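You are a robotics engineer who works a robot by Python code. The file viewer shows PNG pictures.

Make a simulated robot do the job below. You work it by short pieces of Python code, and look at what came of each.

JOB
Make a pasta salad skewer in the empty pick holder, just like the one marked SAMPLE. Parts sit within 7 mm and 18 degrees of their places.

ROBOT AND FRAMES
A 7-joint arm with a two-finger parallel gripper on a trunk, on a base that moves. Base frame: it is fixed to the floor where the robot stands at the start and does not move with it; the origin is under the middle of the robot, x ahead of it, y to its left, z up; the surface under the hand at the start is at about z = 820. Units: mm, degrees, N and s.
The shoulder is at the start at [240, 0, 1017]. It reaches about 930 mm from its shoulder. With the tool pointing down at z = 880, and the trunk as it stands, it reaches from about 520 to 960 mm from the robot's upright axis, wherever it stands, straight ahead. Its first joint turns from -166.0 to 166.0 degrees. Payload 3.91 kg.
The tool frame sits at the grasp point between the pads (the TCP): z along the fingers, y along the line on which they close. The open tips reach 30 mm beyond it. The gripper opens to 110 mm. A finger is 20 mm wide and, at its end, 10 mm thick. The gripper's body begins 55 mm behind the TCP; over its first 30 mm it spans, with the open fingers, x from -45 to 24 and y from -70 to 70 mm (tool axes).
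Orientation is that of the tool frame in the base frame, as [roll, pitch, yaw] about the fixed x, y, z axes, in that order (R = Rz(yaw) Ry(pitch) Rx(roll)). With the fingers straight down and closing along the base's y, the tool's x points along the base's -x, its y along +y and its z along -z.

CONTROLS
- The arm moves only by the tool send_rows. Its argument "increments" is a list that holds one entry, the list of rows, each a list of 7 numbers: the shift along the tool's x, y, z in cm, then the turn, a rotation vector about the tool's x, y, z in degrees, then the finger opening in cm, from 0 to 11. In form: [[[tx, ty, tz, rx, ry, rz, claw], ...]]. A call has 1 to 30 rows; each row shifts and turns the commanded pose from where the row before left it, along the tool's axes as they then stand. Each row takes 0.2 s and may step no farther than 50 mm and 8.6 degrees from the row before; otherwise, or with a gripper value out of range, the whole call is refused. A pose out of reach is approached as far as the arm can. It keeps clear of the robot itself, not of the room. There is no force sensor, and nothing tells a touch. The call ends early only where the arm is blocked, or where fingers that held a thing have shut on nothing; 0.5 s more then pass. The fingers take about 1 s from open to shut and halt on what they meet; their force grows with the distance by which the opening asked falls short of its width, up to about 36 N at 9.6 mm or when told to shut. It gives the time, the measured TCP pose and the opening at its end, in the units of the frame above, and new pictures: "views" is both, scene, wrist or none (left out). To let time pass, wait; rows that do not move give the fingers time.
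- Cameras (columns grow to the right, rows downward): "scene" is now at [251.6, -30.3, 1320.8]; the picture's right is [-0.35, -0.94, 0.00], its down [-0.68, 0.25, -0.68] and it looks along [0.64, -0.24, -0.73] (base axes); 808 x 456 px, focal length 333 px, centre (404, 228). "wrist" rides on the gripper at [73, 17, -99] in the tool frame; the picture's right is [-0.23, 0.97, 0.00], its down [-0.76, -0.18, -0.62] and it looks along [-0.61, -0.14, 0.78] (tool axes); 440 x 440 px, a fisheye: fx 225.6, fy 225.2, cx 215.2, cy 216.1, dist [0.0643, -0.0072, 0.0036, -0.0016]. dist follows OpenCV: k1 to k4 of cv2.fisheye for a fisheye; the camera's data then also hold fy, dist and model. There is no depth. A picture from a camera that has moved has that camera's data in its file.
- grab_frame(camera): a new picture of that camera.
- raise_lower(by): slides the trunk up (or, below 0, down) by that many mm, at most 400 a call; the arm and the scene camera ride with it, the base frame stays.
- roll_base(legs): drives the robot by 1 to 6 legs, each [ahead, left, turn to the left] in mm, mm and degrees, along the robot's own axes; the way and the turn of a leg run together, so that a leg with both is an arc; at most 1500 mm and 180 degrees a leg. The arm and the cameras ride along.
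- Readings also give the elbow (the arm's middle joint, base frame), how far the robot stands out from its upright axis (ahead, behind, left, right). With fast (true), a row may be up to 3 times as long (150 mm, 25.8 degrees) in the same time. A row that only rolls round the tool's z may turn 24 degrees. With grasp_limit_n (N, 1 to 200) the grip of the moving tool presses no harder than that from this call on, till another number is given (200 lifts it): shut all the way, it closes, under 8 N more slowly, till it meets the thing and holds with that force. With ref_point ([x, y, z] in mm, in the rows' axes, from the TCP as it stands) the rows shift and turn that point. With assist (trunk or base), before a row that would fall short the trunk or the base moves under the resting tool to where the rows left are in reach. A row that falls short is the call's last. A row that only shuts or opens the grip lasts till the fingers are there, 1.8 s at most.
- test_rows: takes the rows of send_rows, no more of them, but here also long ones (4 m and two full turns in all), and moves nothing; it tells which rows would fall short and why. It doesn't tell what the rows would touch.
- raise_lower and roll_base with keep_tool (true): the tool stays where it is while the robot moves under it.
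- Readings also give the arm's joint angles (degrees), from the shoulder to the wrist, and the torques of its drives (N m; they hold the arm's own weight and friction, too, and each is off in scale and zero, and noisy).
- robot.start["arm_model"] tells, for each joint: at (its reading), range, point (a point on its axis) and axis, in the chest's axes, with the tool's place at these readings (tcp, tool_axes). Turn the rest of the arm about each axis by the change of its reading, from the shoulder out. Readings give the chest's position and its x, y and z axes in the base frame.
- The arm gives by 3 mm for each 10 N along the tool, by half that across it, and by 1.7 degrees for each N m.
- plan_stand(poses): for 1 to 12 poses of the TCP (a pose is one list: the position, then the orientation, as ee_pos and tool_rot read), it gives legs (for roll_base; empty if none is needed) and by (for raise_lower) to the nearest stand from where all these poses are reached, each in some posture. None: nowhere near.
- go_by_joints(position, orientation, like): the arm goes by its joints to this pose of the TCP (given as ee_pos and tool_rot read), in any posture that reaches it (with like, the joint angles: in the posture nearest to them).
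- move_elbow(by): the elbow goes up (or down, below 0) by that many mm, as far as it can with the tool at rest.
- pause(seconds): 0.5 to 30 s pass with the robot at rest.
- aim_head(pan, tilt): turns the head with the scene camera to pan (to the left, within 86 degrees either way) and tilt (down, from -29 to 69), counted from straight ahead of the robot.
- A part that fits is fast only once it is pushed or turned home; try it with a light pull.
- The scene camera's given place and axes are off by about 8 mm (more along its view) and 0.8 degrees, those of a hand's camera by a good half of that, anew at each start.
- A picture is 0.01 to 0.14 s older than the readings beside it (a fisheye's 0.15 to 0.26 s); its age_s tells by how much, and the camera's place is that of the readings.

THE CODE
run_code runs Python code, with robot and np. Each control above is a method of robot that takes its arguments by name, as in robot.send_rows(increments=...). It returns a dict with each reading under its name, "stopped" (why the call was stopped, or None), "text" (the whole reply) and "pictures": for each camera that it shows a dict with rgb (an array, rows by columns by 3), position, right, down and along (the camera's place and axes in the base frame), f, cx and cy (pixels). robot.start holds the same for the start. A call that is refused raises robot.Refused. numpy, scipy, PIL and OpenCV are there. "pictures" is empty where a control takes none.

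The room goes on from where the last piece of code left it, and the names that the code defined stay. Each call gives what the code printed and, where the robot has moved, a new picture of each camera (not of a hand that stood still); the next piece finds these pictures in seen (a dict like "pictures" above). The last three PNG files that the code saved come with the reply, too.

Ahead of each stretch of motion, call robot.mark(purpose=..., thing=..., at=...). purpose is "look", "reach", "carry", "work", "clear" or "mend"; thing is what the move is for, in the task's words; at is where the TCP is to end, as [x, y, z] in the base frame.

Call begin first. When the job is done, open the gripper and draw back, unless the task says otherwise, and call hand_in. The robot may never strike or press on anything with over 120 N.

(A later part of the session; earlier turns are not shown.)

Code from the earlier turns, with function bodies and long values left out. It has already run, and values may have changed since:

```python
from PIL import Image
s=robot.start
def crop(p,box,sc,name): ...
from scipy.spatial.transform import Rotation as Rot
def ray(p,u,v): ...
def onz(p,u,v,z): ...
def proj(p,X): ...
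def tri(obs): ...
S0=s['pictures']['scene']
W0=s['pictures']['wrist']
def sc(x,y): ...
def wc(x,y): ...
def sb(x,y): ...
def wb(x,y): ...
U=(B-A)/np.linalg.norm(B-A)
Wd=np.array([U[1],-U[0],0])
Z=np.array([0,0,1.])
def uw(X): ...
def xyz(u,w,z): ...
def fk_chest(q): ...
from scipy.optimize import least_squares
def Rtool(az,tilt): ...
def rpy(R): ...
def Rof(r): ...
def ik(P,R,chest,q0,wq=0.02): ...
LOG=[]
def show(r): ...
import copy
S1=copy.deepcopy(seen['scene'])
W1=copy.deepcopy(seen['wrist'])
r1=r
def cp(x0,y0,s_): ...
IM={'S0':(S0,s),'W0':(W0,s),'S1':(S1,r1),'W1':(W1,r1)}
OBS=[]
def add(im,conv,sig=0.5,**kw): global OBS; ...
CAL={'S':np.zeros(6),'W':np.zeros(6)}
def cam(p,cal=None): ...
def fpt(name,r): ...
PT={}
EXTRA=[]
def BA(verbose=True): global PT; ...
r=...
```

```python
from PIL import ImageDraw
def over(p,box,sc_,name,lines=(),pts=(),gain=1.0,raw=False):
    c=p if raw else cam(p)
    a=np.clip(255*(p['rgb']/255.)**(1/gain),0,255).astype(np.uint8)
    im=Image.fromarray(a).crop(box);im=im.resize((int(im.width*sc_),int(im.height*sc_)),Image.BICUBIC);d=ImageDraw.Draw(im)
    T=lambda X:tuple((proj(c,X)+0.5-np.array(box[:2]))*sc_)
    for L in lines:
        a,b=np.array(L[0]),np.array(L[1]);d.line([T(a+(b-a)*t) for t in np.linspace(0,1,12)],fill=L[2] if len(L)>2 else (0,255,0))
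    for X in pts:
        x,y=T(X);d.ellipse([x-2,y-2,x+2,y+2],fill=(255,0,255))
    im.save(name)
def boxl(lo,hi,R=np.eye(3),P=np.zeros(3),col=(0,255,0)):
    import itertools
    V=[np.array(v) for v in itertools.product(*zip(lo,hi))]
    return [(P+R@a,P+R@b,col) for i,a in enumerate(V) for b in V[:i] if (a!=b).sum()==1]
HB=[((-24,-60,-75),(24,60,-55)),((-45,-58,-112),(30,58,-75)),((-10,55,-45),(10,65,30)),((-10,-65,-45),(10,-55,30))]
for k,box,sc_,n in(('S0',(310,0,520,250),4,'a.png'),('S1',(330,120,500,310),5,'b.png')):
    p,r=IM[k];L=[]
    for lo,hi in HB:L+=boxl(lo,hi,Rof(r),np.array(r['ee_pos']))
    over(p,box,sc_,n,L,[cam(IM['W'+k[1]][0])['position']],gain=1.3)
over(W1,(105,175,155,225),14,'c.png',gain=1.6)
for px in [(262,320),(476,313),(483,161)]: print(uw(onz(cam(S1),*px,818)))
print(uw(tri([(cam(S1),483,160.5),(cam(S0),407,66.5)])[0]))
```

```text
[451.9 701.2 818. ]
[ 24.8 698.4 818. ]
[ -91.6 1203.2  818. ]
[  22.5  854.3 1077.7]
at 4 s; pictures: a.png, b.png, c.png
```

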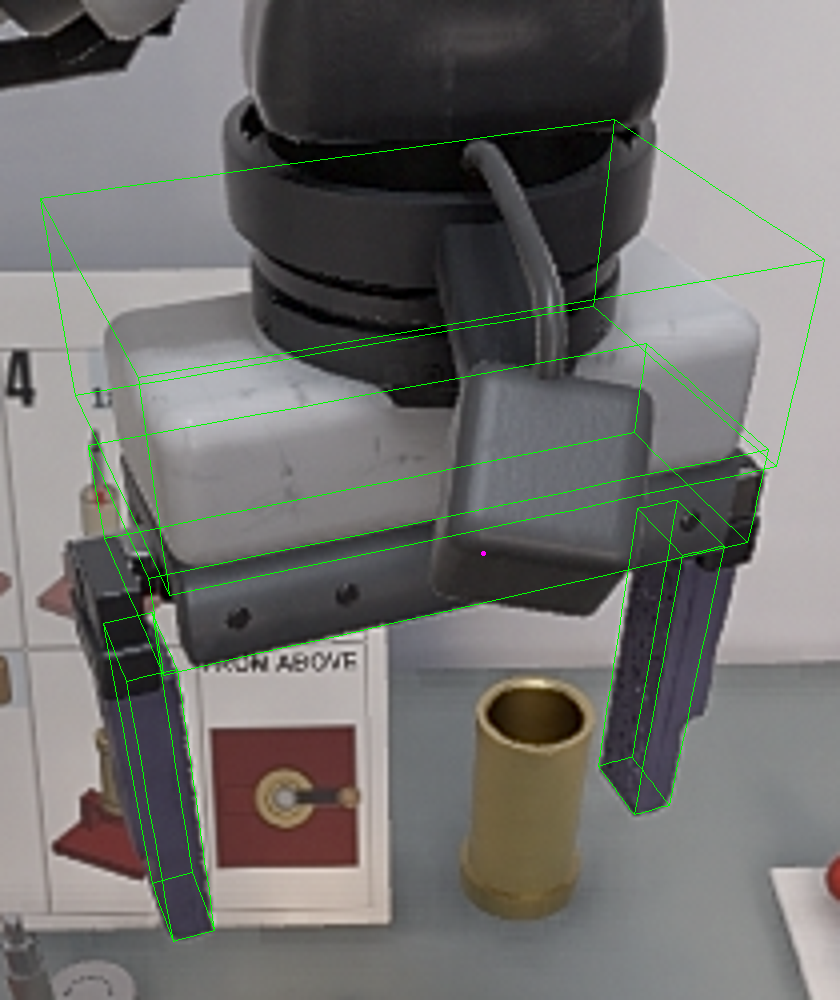

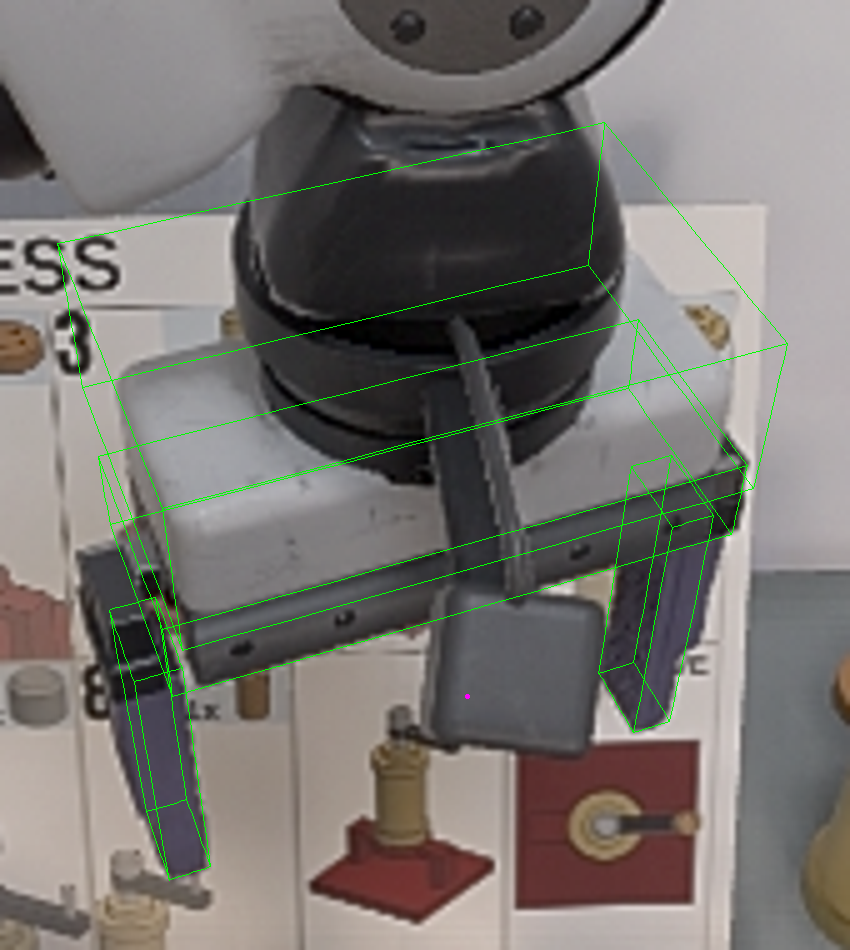

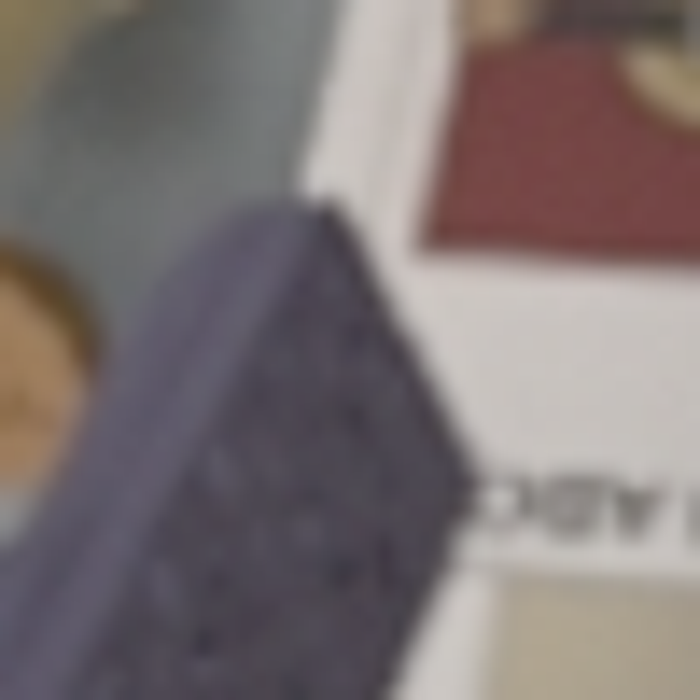

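```python
from scipy.interpolate import PchipInterpolator
def pose_of(v,ref):
    R=Rtool(v[3],v[4]);return xyz(*v[:3])-R@np.array(ref,float),R
def state_of(P,R,ref,aznear=0):
    y=R[:,1];h=np.cross(Z,y)
    az=np.degrees(np.arctan2(h@U,h@Wd));az+=360*np.round((aznear-az)/360)
    h=h/np.linalg.norm(h);t=np.degrees(np.arctan2(R[:,2]@h,-R[2,2]))
    return np.r_[uw(P+R@np.array(ref,float)),az,t]
def plan(P0,R0,g0,wps,ref,vmax=38,wmax=7.5,aznear=None,nmin=3,ramp=3):
    """wps: [u,w,z,az,tilt,opening] of the point ref (tool frame)"""
    v0=np.r_[state_of(P0,R0,ref,wps[0][3] if aznear is None else aznear),g0]
    Re=Rot.from_matrix(R0@Rtool(v0[3],v0[4]).T).as_rotvec()
    V=np.vstack([v0]+[np.array(w,float) for w in wps])
    d=np.diff(V,axis=0);L=np.maximum(np.linalg.norm(d[:,:3],axis=1)/vmax,np.linalg.norm(d[:,3:5],axis=1)/wmax)+1e-3
    T=np.r_[0,np.cumsum(L**0.75)];sp=PchipInterpolator(T,V)
    tt=np.linspace(0,T[-1],600);dd=np.diff(sp(tt),axis=0)
    c=np.r_[0,np.cumsum(np.maximum(np.linalg.norm(dd[:,:3],axis=1)/vmax,np.linalg.norm(dd[:,3:5],axis=1)/wmax)+1e-9)]
    n=nmin
    while True:
        k=np.arange(n)+.5;w=np.sin(np.minimum(1,np.minimum(k,n-k)/ramp)*np.pi/2)
        if w.sum()>=c[-1]:break
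        n+=1
    fr=np.cumsum(w)/w.sum();rows=[];P,R=P0,R0;path=[]
    for f in fr:
        v=sp(np.interp(f*c[-1],c,tt));R2=Rot.from_rotvec(Re*(1-f)).as_matrix()@Rtool(v[3],v[4]);P2=xyz(*v[:3])-R2@np.array(ref,float)
        rows.append([float(a) for a in np.r_[R.T@(P2-P)/10,Rot.from_matrix(R.T@R2).as_rotvec(degrees=True),np.clip(v[5]/10,0,11)]]);P,R=P2,R2;path.append((P,R,v[5]))
    return rows,path
CORNER=[-10,0,30]
rows,path=plan(np.array(r1['ee_pos']),Rof(r1),110,[[-90,630,1030,290,12,60],[-299,612,885,360,40,26]],CORNER,aznear=198)
print(len(rows));print(robot.test_rows(increments=[rows])['text'])
def sim(path,r,step=2):
    q=np.array(r['joint angles']);ch=np.array(r['chest position'])
    for i,(P,R,g) in enumerate(path):
        q,e,J=ik(P,R,ch,q)
        if i%step==0 or i==len(path)-1: print(i,q,round(e,1),'el',uw(J[3]),'wr',uw(J[5]),'tcp',uw(P))
sim(path,r1)
```

```text
25
every row is in reach
0 [-39.4  98.2  52.6 137.5  55.5 107.5  72.1] 0.0 el [ 492.6  572.4 1196.6] wr [ 156.6  613.6 1324.2] tcp [ 156.6  613.5 1119.2]
2 [-35.6 103.8  56.3 135.7  55.2 101.7  58. ] 0.0 el [ 470.4  587.1 1228.5] wr [ 122.4  618.5 1322.4] tcp [ 121.6  617.1 1117.4]
4 [-30.7 109.4  61.  133.2  55.   94.8  41.8] 0.0 el [ 440.8  602.3 1259.7] wr [  84.3  625.2 1317.1] tcp [  80.1  621.2 1112.2]
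6 [-25.8 114.1  66.  130.8  55.   87.8  26.2] 0.0 el [ 410.4  614.5 1283.9] wr [  49.8  630.6 1308.5] tcp [  39.3  624.9 1103.9]
8 [-20.8 118.   71.  128.8  55.7  80.5  10.6] 0.0 el [ 380.1  623.7 1303.2] wr [  18.5  632.7 1297.1] tcp [  -0.9  627.9 1093.1]
10 [-15.5 121.9  76.1 127.4  57.4  72.8  -5.6] 0.0 el [ 348.3  629.6 1321.1] wr [ -11.4  629.6 1283.3] tcp [ -40.5  630.  1080.3]
12 [ -9.  124.   81.  126.1  61.8  66.9 -24.3] 0.0 el [ 313.6  638.7 1329.8] wr [ -42.3  620.8 1267.5] tcp [ -80.1  631.1 1066.3]
14 [ -1.  124.   85.6 124.8  69.6  64.2 -45.8] 0.0 el [ 274.2  652.1 1327.5] wr [ -75.8  605.8 1248.8] tcp [-119.7  630.7 1050.1]
16 [  8.3 124.   91.5 123.7  79.8  63.  -69.2] 0.0 el [ 226.4  660.9 1324.5] wr [-111.5  582.3 1222. ] tcp [-158.9  627.5 1027.8]
18 [ 20.1 123.9  99.6 121.4  90.1  64.8 -93. ] 0.0 el [ 164.9  661.3 1319.9] wr [-153.2  551.6 1187.3] tcp [-198.1  621.7 1000. ]
20 [  34.   121.2  108.3  115.9   97.9   71.5 -113.9] 0.0 el [  92.2  653.5 1301. ] wr [-204.3  516.8 1145.2] tcp [-238.1  613.8  967.8]
22 [  47.9  115.7  116.   105.9  101.6   80.7 -128.8] 0.0 el [  17.7  632.9 1265.9] wr [-265.2  483.4 1097.2] tcp [-278.6  604.9  932.7]
24 [  54.6  112.1  119.4   98.9  102.    85.3 -134. ] 0.0 el [ -17.2  616.5 1243.4] wr [-299.   468.6 1071.4] tcp [-299.   600.4  914.4]
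at 4 s; pictures: scene, wrist
```

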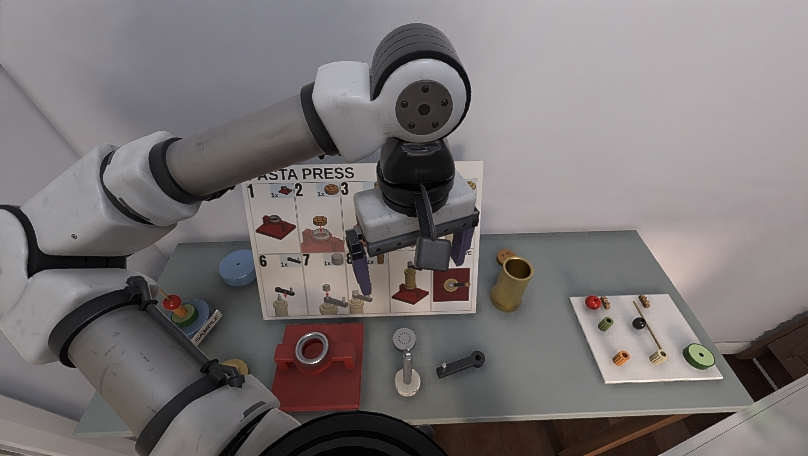

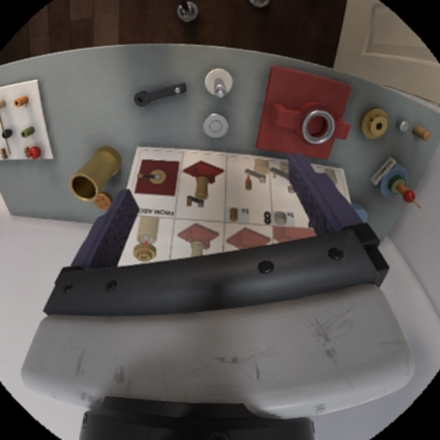

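```python
CMD={}
NI=[1]
def run(rows,path,**kw):
    r=robot.send_rows(increments=[rows],views='both',**kw)
    CMD['P'],CMD['R'],CMD['g']=path[-1]
    show(r);NI[0]+=1
    IM['S%d'%NI[0]]=(r['pictures']['scene'],r);IM['W%d'%NI[0]]=(r['pictures']['wrist'],r)
    with np.printoptions(precision=2):
        p=r['pictures']['wrist'];R=Rof(r)
        print('image',NI[0],'meas-cmd',uw(np.array(r['ee_pos'])-CMD['P']),uw(Rot.from_matrix(R@CMD['R'].T).as_rotvec(degrees=True)),'cam in tool',R.T@(p['position']-r['ee_pos']))
    return r
robot.mark(purpose='reach',thing='pick',at=[float(a) for a in path[-1][0]])
r=run(rows,path)
over(IM['W2'][0],(90,30,330,270),4.5,'a.png',pts=[PT[k] for k in PT])
```

```text
{'stopped': None, 'time': 9.4, 'ee_pos': [475.1, -473.2, 913.8], 'tool_rot': [-179.9, -40.3, -18.5], 'opening': 26.2, 'joint angles': [50.2, 102.6, 109.5, 98.8, 111.1, 95.2, -131.2], 'joint torques': [0.4, 18.37, -7.53, -0.42, 0.66, 0.4, 0.09], 'robot x, y, heading': [166.6, 83.9, -0.3], 'chest position': [308.0, 84.5, 1123.7], 'head pan, tilt': [-20.3, 46.8]}
uw tcp [-299.2  600.1  913.8] elbow [  -5.2  645.1 1191.6]
image 2 meas-cmd [-0.18 -0.27 -0.61] [-0.3   0.08 -0.05] cam in tool [ 72.82  17.07 -97.85]
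at 9 s; pictures: scene, wrist, a.png
```

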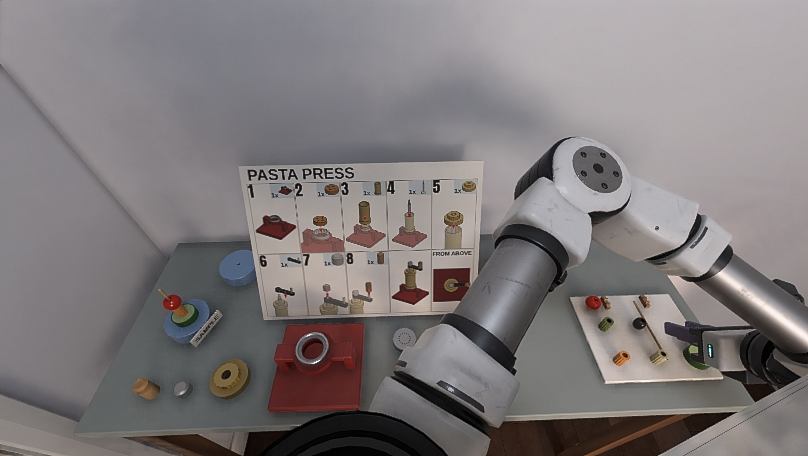

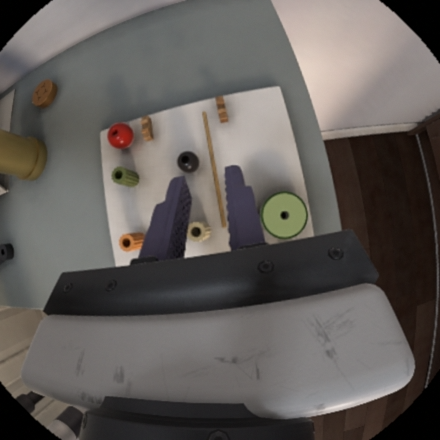

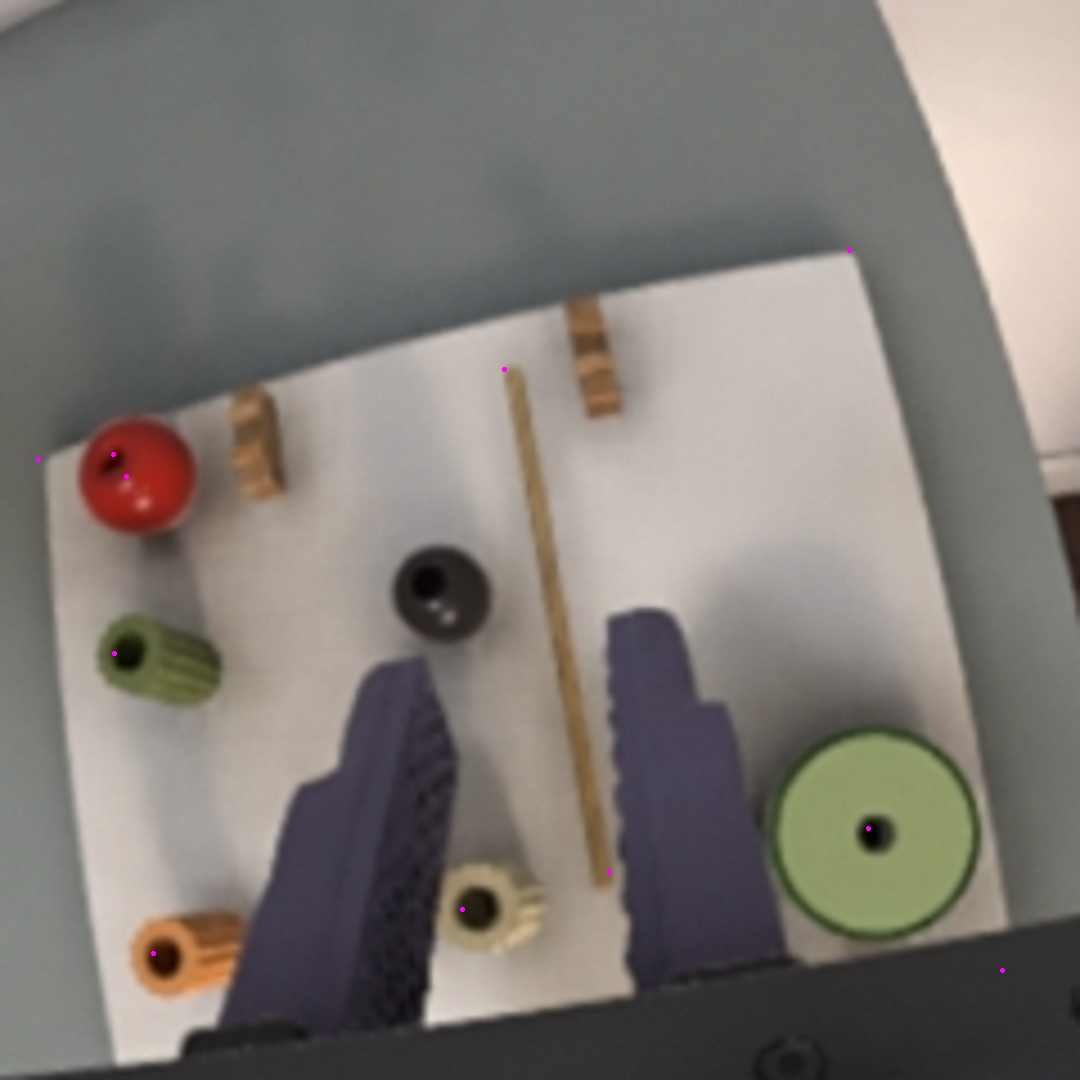

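```python
add('W2',cp(90,30,4.5),cuc=(875,834),orange=(163,958),cream=(479,908),green=(127,652),tomh=(112,463),tom=(137,475),pfar=(512,367),pnear=(603,887),tBR=(855,251),tBL=(44,458),F_mp=(425,656),F_mm=(458,760),F_pp=(607,618))
BA()
over(IM['W2'][0],(160,145,260,245),10,'a.png',gain=1.3,pts=[fpt(k,r) for k in('F_mp','F_mm','F_pp','F_pm')])
over(IM['S2'][0],(620,290,780,390),7,'b.png',gain=1.3,pts=[fpt(k,r) for k in('F_mp','F_mm','F_pp','F_pm')])
over(IM['S2'][0],(140,235,270,355),8,'c.png',gain=1.3)
```

```text
S [ 1.92  4.01 -2.18 -0.59  0.05  0.28] [1.13 1.31 1.22 0.15 0.13 0.12]
W [ 5.21 -0.47 -3.35 -0.34  0.19 -0.03] [0.42 0.46 0.55 0.14 0.13 0.12]
base [ 0.6   0.03 -0.03] cost 28.7 68
  res W0 F_mp [ 0.2 -1.4]
  res W0 F_mm [0.4 1.6]
  res W0 F_pp [-0.1 -1.7]
  res W2 F_mm [0.9 1.1]
  res W2 F_pp [-1.6 -0.1]
cream [-277.   589.1  852.4] [0.4 0.5 1.2]
cuc [-353.5  589.5  839.7] [0.4 0.6 1.7]
die [483.1 592.8 838. ] [4.6 4.1 5.1]
green [-210.8  654.2  853.4] [0.6 0.5 1.1]
hole [525.2 824.1 845.8] [4.7 2.4 4.3]
lab [536.5 718.6 839.3] [2.6 2.5 3. ]
orange [-209.   589.9  853.4] [0.5 0.6 1.1]
pfar [-298.7  707.3  826.7] [0.9 0.6 1.7]
pnear [-298.   588.3  826.6] [0.5 0.5 1.5]
stom [587.3 701.8 898.5] [2.7 3.  3.1]
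stop [587.6 702.6 938.8] [2.6 2.9 2.8]
tBL [-173.1  722.9  824.9] [0.9 0.6 1.3]
tBR [-382.7  723.1  822.3] [1.2 1.5 2.4]
tFL [-170.8  555.2  825.1] [0.9 2.1 3.4]
tFR [-380.1  555.2  824. ] [0.7 3.4 3.6]
tom [-208.2  701.9  837.4] [0.7 0.5 1.3]
tomh [-208.2  701.2  848.6] [0.7 0.5 1.2]
at 9 s; pictures: a.png, b.png, c.png
```

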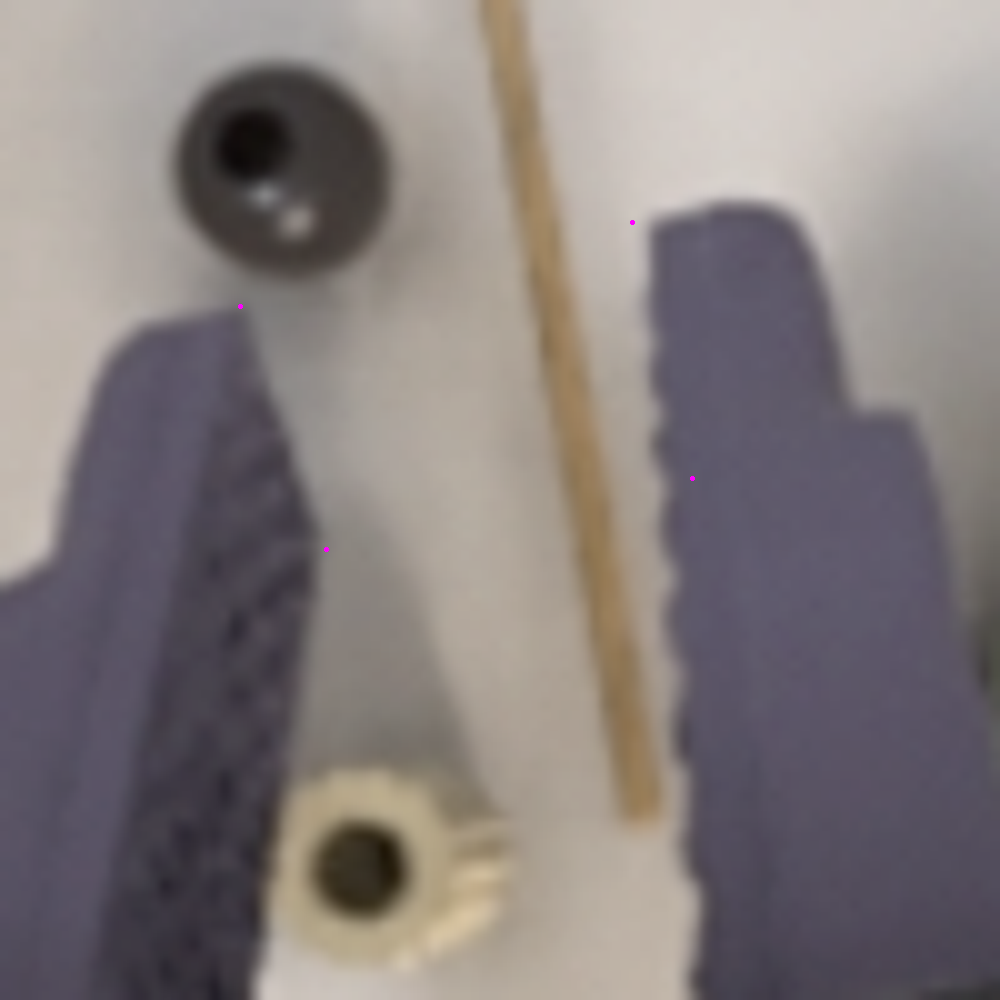

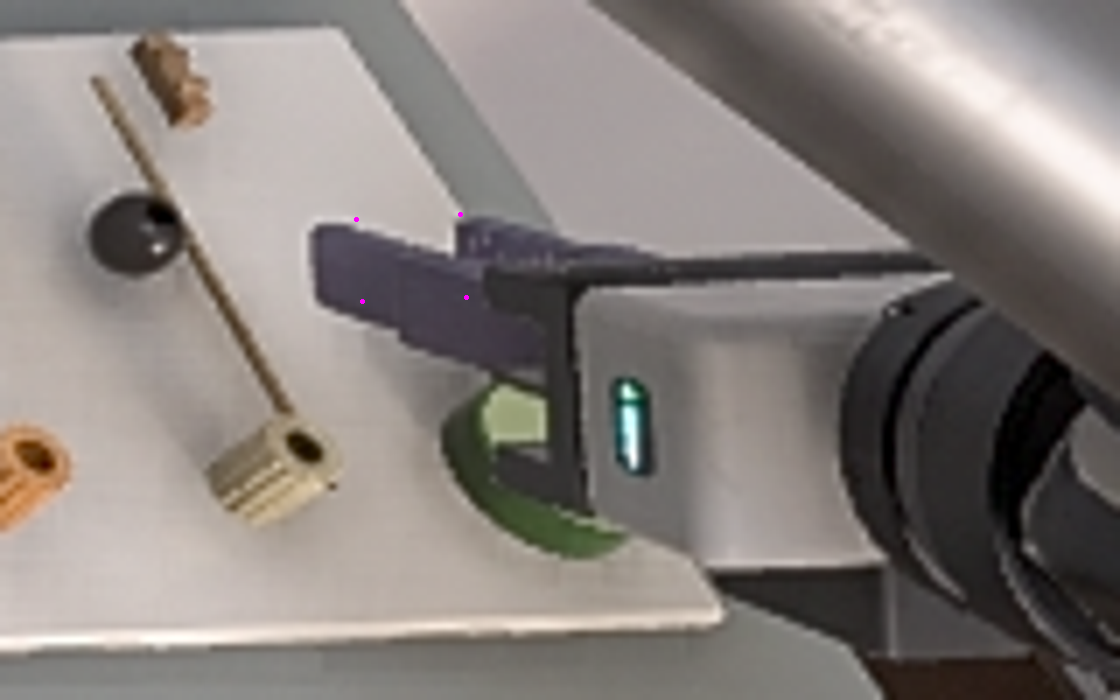

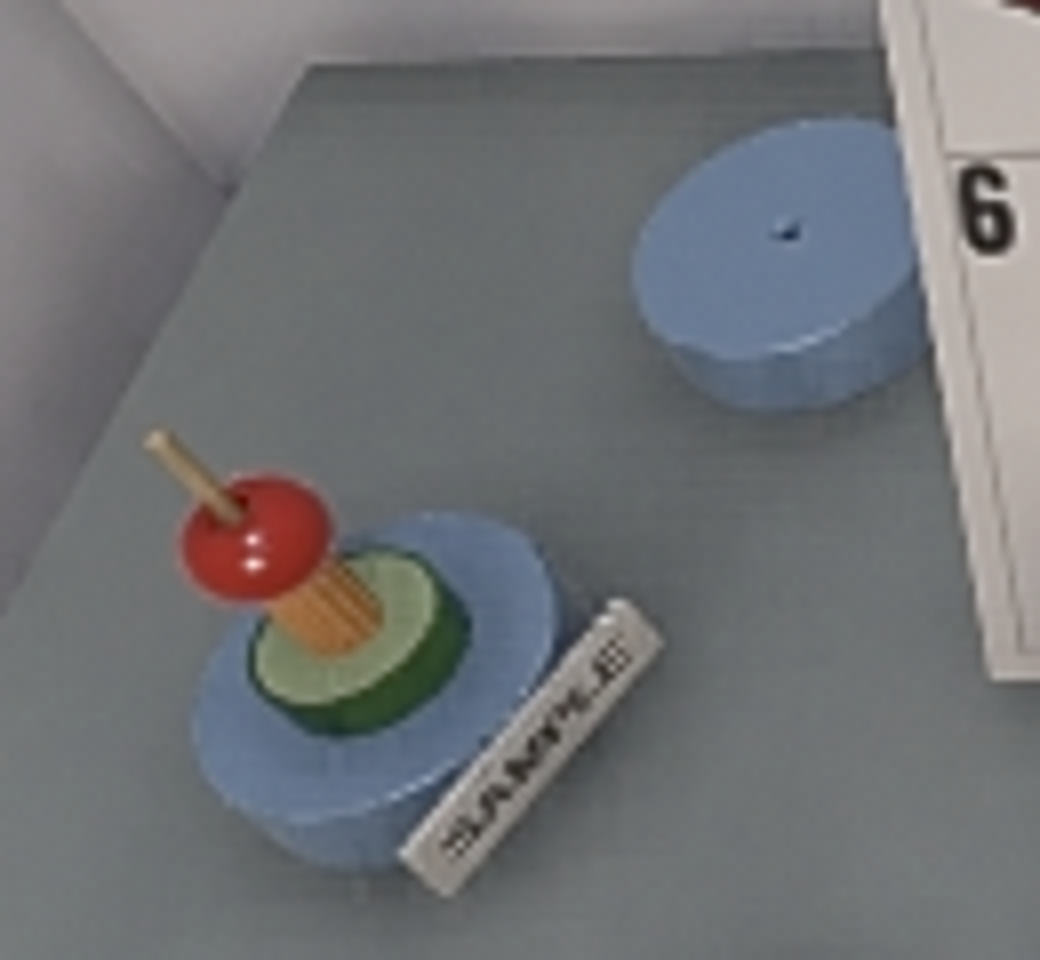

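```python
FP=np.array([9.3,0.3,30.])
def fpt(name,r,fp=None):
    fp=FP if fp is None else fp
    sy=1 if name[2]=='p' else -1;sx=1 if name[3]=='p' else -1
    return np.array(r['ee_pos'])+Rof(r)@np.array([fp[0]*sx,sy*(r['opening']/2+fp[1]),fp[2]])
def wmount():
    ps=[];Rs=[]
    for k,(p,r) in IM.items():
        if k[0]=='W':
            R=Rof(r);ps.append(R.T@(p['position']-r['ee_pos']));Rs.append(R.T@np.column_stack([p['right'],p['down'],p['along']]))
    return np.mean(ps,0),Rot.from_matrix(Rs).mean().as_matrix(),np.array(ps),Rs
def toolcam(p,cal=None,m=None):
    m=m or wmount();q=dict(p);q['position']=m[0];q['right'],q['down'],q['along']=m[1].T
    return cam(q,cal)
def BA(verbose=True):
    global PT,FP
    names=sorted({o[1] for o in OBS if not o[1].startswith('F_')})
    names=[n for n in names if sum(o[1]==n for o in OBS)>1 or n in PT]
    ims=sorted({o[0] for o in OBS});m=wmount()
    x0=np.r_[CAL['S'],CAL['W'],np.zeros(3),FP,np.concatenate([PT[n] if n in PT else tri([(cam(IM[o[0]][0]),*o[2]) for o in OBS if o[1]==n])[0] for n in names])]
    use=[o for o in OBS if o[1] in names or o[1].startswith('F_')]
    RR={i:Rof(IM[i][1]) for i in ims}
    def f(x):
        cal={'S':x[:6],'W':x[6:12]};b=x[12:15];fp=x[15:18];P=dict(zip(names,x[18:].reshape(-1,3)))
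        C={i:cam(IM[i][0],cal) for i in ims};res=[];TC=toolcam(W0,cal,m)
        Rb=Rot.from_euler('z',b[2],degrees=True).as_matrix()
        for im,k,px,sg in use:
            c=C[im];r=IM[im][1]
            if k[:2] in('F_','T_'):
                X=P[k] if k[0]=='T' else np.array([fp[0]*(1 if k[3]=='p' else -1),(1 if k[2]=='p' else -1)*(r['opening']/2+fp[1]),fp[2]])
                if im[0]=='W': c=TC
                else: X=np.array(r['ee_pos'])+RR[im]@X
            else:
                X=P[k]
                if im in('S0','W0'): X=Rb@X+[b[0],b[1],0]
            res.append((proj(c,X)-px)/sg)
        ex=[np.atleast_1d(e(P)) for e in EXTRA]
        return np.concatenate(res+[x[:3]/[5,5,8],x[3:6]/.5,x[6:9]/3,x[9:12]/.3,b/[1,1,.1],(fp-[9.5,0.2,29.8])/[1,.6,.5]]+ex)
    o=least_squares(f,x0,loss='soft_l1',f_scale=1.5,x_scale='jac',ftol=1e-6);x=o.x
    sd=np.sqrt(np.diag(np.linalg.pinv(o.jac.T@o.jac)))
    CAL['S'],CAL['W'],FP=x[:6],x[6:12],x[15:18];PT=dict(zip(names,x[18:].reshape(-1,3)))
    with np.printoptions(precision=2):
        print('S',x[:6],sd[:6]);print('W',x[6:12],sd[6:12]);print('base',x[12:15],'fp',FP,'cost',round(o.cost,1),len(use))
    for i,u in enumerate(use):
        e=o.fun[2*i:2*i+2]
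        if np.linalg.norm(e)>2: print('  res',u[0],u[1],e*u[3])
    if verbose:
        for i,n in enumerate(names):
            if verbose is True or n in verbose: print(n,PT[n] if n[:2]=='T_' else uw(PT[n]),sd[18+3*i:21+3*i])
add('W2',cp(160,145,10),F_mp=(245,308),F_mm=(321,537),F_pp=(648,220),cream=(360,868))
add('W1',cp(105,175,14),F_mp=(330,195),F_mm=(485,490))
add('S2',cp(620,290,7),0.7,F_pp=(457,219))
add('S2',cp(140,235,8),stop=(156,437),stom=(257,538),hole=(786,229))
EXTRA[:]=[lambda P:np.array([P[k][2]-P['tFL'][2] for k in('tFR','tBL','tBR')])/.4,lambda P:np.array([P[k][2]-2-P['tFL'][2] for k in('pfar','pnear')])/.5,lambda P:np.array([P[k][2]-P['orange'][2] for k in('cream','green')])/.2]
BA()
W2=IM['W2'][0];c=cp(160,145,10)
print('olive',uw(onz(cam(W2),*c(283,170),837)),uw(onz(cam(W2),*c(393,170),837)),uw(onz(cam(W2),*c(295,283),837)))
print('cream edge',uw(onz(cam(W2),*c(360,768),853)),'hole edge',uw(onz(cam(W2),*c(360,818),853)))
c=cp(90,30,4.5)
print('cuc edge',uw(onz(cam(W2),*c(875,727),839)),uw(onz(cam(W2),*c(875,940),839)),'hole',uw(onz(cam(W2),*c(875,814),839)))
m=wmount();print(m[2],[np.round(Rot.from_matrix(R@m[1].T).as_rotvec(degrees=True),3).tolist() for R in m[3]])
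```

```text
S [ 1.34  4.06 -3.04 -0.53  0.14  0.28] [0.98 1.3  1.39 0.14 0.1  0.1 ]
W [ 5.41  0.18 -4.43 -0.32  0.09 -0.  ] [0.33 0.53 0.92 0.13 0.1  0.1 ]
base [ 0.48  0.08 -0.04] fp [ 9.38  0.52 29.92] cost 16.9 74
  res W0 F_mm [-0.1  1.3]
cream [-276.8  588.4  854.8] [0.5 0.4 1. ]
cuc [-353.3  588.8  841.7] [0.5 0.6 1.5]
die [482.4 593.  838.8] [4.6 4.  5. ]
green [-211.   653.6  854.9] [0.6 0.5 1. ]
hole [524.3 824.3 846.8] [4.  2.  4.1]
lab [535.8 718.8 840.1] [2.6 2.3 3. ]
orange [-209.2  589.3  854.8] [0.5 0.5 1. ]
pfar [-298.8  706.4  828.5] [0.7 0.5 1.3]
pnear [-298.   587.7  828.4] [0.6 0.5 1.2]
stom [586.4 702.  899.5] [2.6 2.6 3.1]
stop [587.6 703.1 939.3] [2.5 2.6 2.8]
tBL [-173.4  722.2  826.4] [0.8 0.6 1.2]
tBR [-381.6  720.8  826.3] [0.8 0.8 1.3]
tFL [-171.1  554.8  826.4] [0.7 0.8 1.2]
tFR [-379.6  554.2  826.4] [0.7 1.1 1.3]
tom [-208.4  701.2  839.1] [0.7 0.5 1.2]
tomh [-208.4  700.5  850.3] [0.7 0.5 1.2]
olive [-276.5  654.2  837. ] [-286.9  651.8  837. ] [-275.9  643.1  837. ]
cream edge [-278.   596.7  853. ] hole edge [-277.3  592.6  853. ]
cuc edge [-357.7  609.5  839. ] [-350.1  568.4  839. ] hole [-354.4  592.7  839. ]
[[ 72.1  16.4 -98.2]
 [ 73.2  16.7 -97.6]
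 [ 72.8  17.1 -97.8]] [[-0.068, 0.013, 0.057], [0.039, -0.01, -0.081], [0.029, -0.003, 0.024]]
at 9 s; pictures: none, as the robot has not moved
```

```python
def go(wps,ref,purpose,thing,vmax=38,wmax=7.5,nmin=3,ramp=3,extra=0,**kw):
    rows,path=plan(CMD['P'],CMD['R'],CMD['g'],wps,ref,vmax,wmax,nmin=nmin,ramp=ramp)
    rows+=[[0,0,0,0,0,0,rows[-1][6]]]*extra
    robot.mark(purpose=purpose,thing=thing,at=[round(float(a),1) for a in path[-1][0]])
    r=run(rows,path,**kw)
    with np.printoptions(precision=2): print('ref now',state_of(np.array(r['ee_pos']),Rof(r),ref,wps[-1][3]))
    return r
r=go([[-299,624.5,858,0.3,40,14],[-298.8,625,838,0.3,40,14]],CORNER,'reach','pick',vmax=12,ramp=2)
over(IM['W3'][0],(60,20,360,320),3.6,'a.png',pts=[PT[k] for k in PT])
over(IM['W3'][0],(160,160,280,280),9,'b.png',gain=1.3,pts=[fpt(k,r) for k in('F_mp','F_mm','F_pp','F_pm')])
```

```text
{'stopped': None, 'time': 11.1, 'ee_pos': [489.0, -477.3, 868.6], 'tool_rot': [-179.9, -40.3, -18.0], 'opening': 15.0, 'joint angles': [50.3, 98.7, 113.1, 96.5, 114.9, 92.4, -132.1], 'joint torques': [0.44, 18.79, -7.53, -0.42, 0.61, 0.36, 0.05], 'robot x, y, heading': [166.6, 83.9, -0.3], 'chest position': [308.0, 84.5, 1123.7], 'head pan, tilt': [-20.3, 46.8]}
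uw tcp [-298.7  614.6  868.6] elbow [ -10.7  649.1 1165. ]
image 3 meas-cmd [0.17 1.21 1.19] [-0.3   0.08  0.15] cam in tool [ 73.08  17.11 -97.36]
ref now [-298.56  626.37  839.25    0.45   40.3 ]
at 11 s; pictures: scene, wrist, a.png, b.png
```

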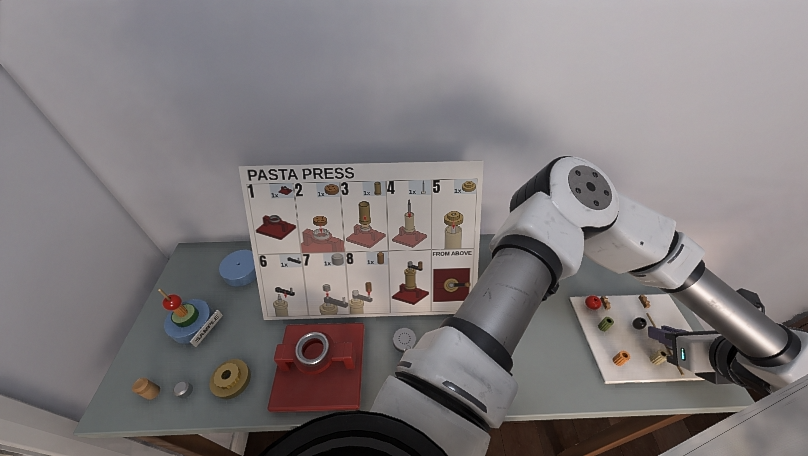

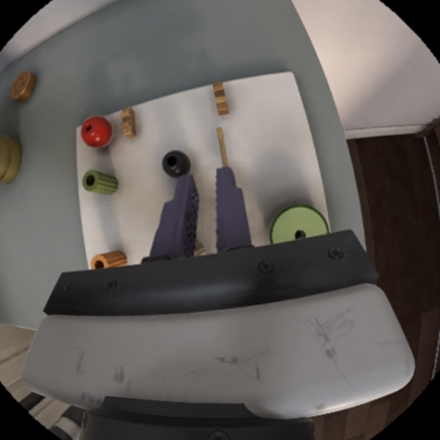

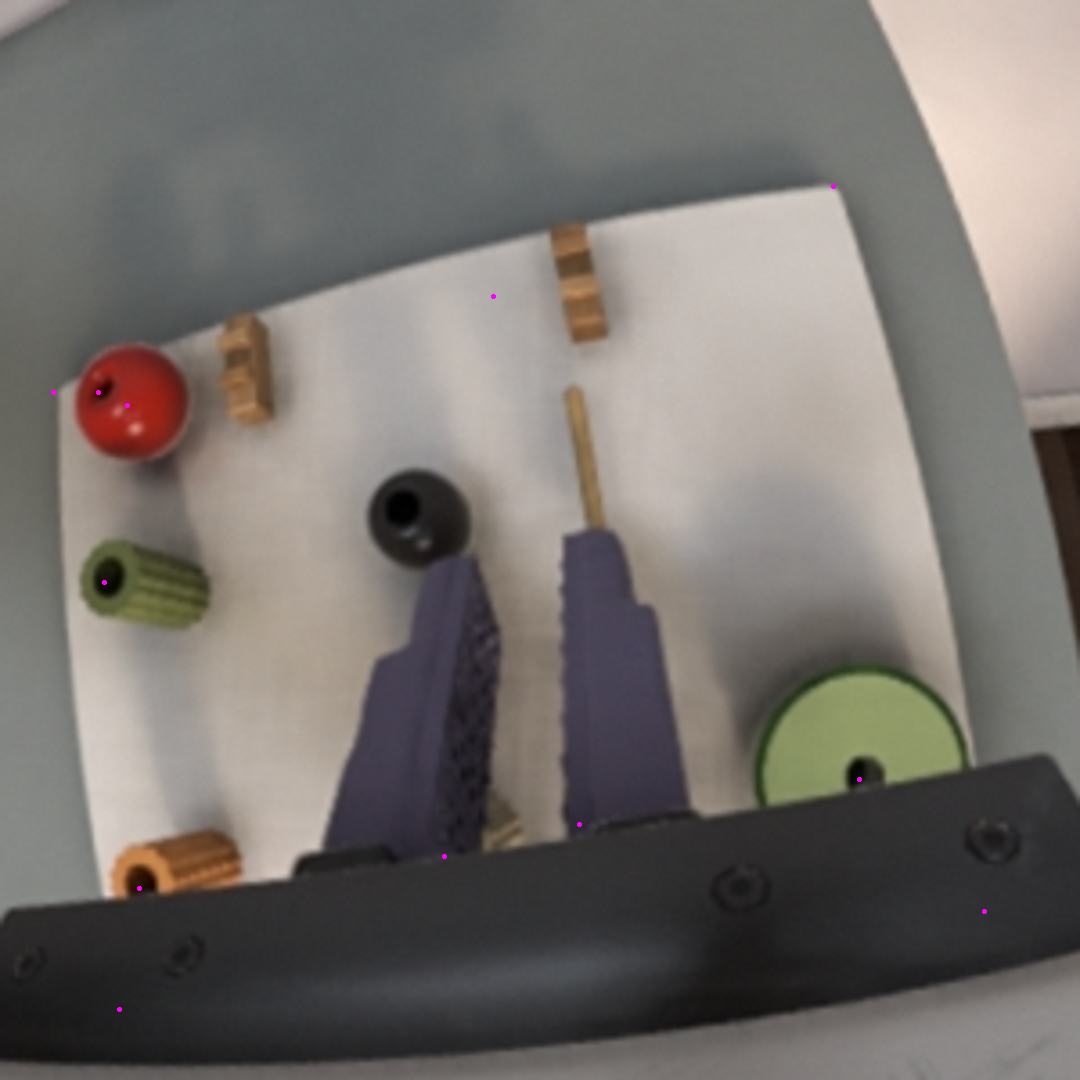

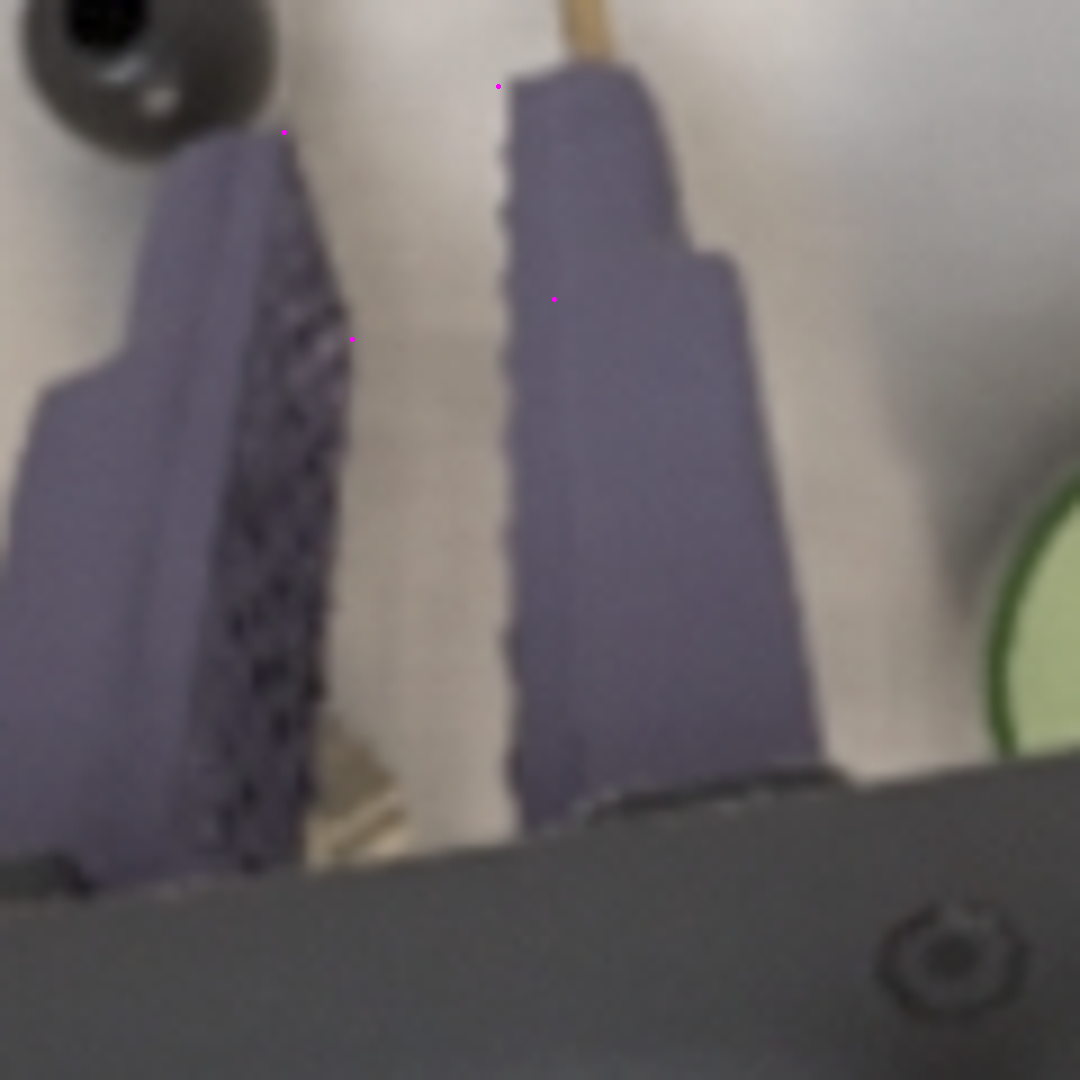

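```python
W3=IM['W3'][0];S3=IM['S3'][0]
g=robot.grab_frame(camera='wrist');W3b=g['pictures']['wrist'];print(g['time'],g.get('ee_pos'),g.get('opening'))
g=robot.grab_frame(camera='scene');S3b=g['pictures']['scene']
over(S3b,(610,285,730,390),9,'a.png',gain=1.3,pts=[PT['pfar'],PT['pnear']])
over(W3b,(190,110,260,180),13,'b.png')
over(W3,(190,110,260,180),13,'c.png')
c=cp(60,20,3.6)
print(uw(onz(cam(W3),*c(573,387),828.4)),uw(onz(cam(W3),*c(596,525),828.4)))
print(W3['position'],W3b['position'])
```

```text
Traceback (most recent call last):
  File "code16", line 3, in <module>
    g=robot.grab_frame(camera='wrist');W3b=g['pictures']['wrist'];print(g['time'],g.get('ee_pos'),g.get('opening'))
                                                                        ~^^^^^^^^
KeyError: 'time'
at 11 s; pictures: none, as the robot has not moved
```

```python
print(g.keys(),g['text'])
g=robot.grab_frame(camera='scene');S3b=g['pictures']['scene']
over(S3b,(610,285,730,390),9,'a.png',gain=1.3,pts=[PT['pfar'],PT['pnear']])
over(W3b,(190,110,260,180),13,'b.png')
over(W3,(190,110,260,180),13,'c.png')
c=cp(60,20,3.6)
print(uw(onz(cam(W3),*c(573,387),828.4)),uw(onz(cam(W3),*c(596,525),828.4)))
print(W3['position'],W3b['position'])
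```

```text
dict_keys(['stopped', 'text', 'taken', 'pictures']) taken
[-312.6  679.8  828.4] [-312.   648.3  828.4]
[ 476.8 -491.5  990.1] [ 476.8 -491.5  990.1]
at 11 s; pictures: a.png, b.png, c.png
```

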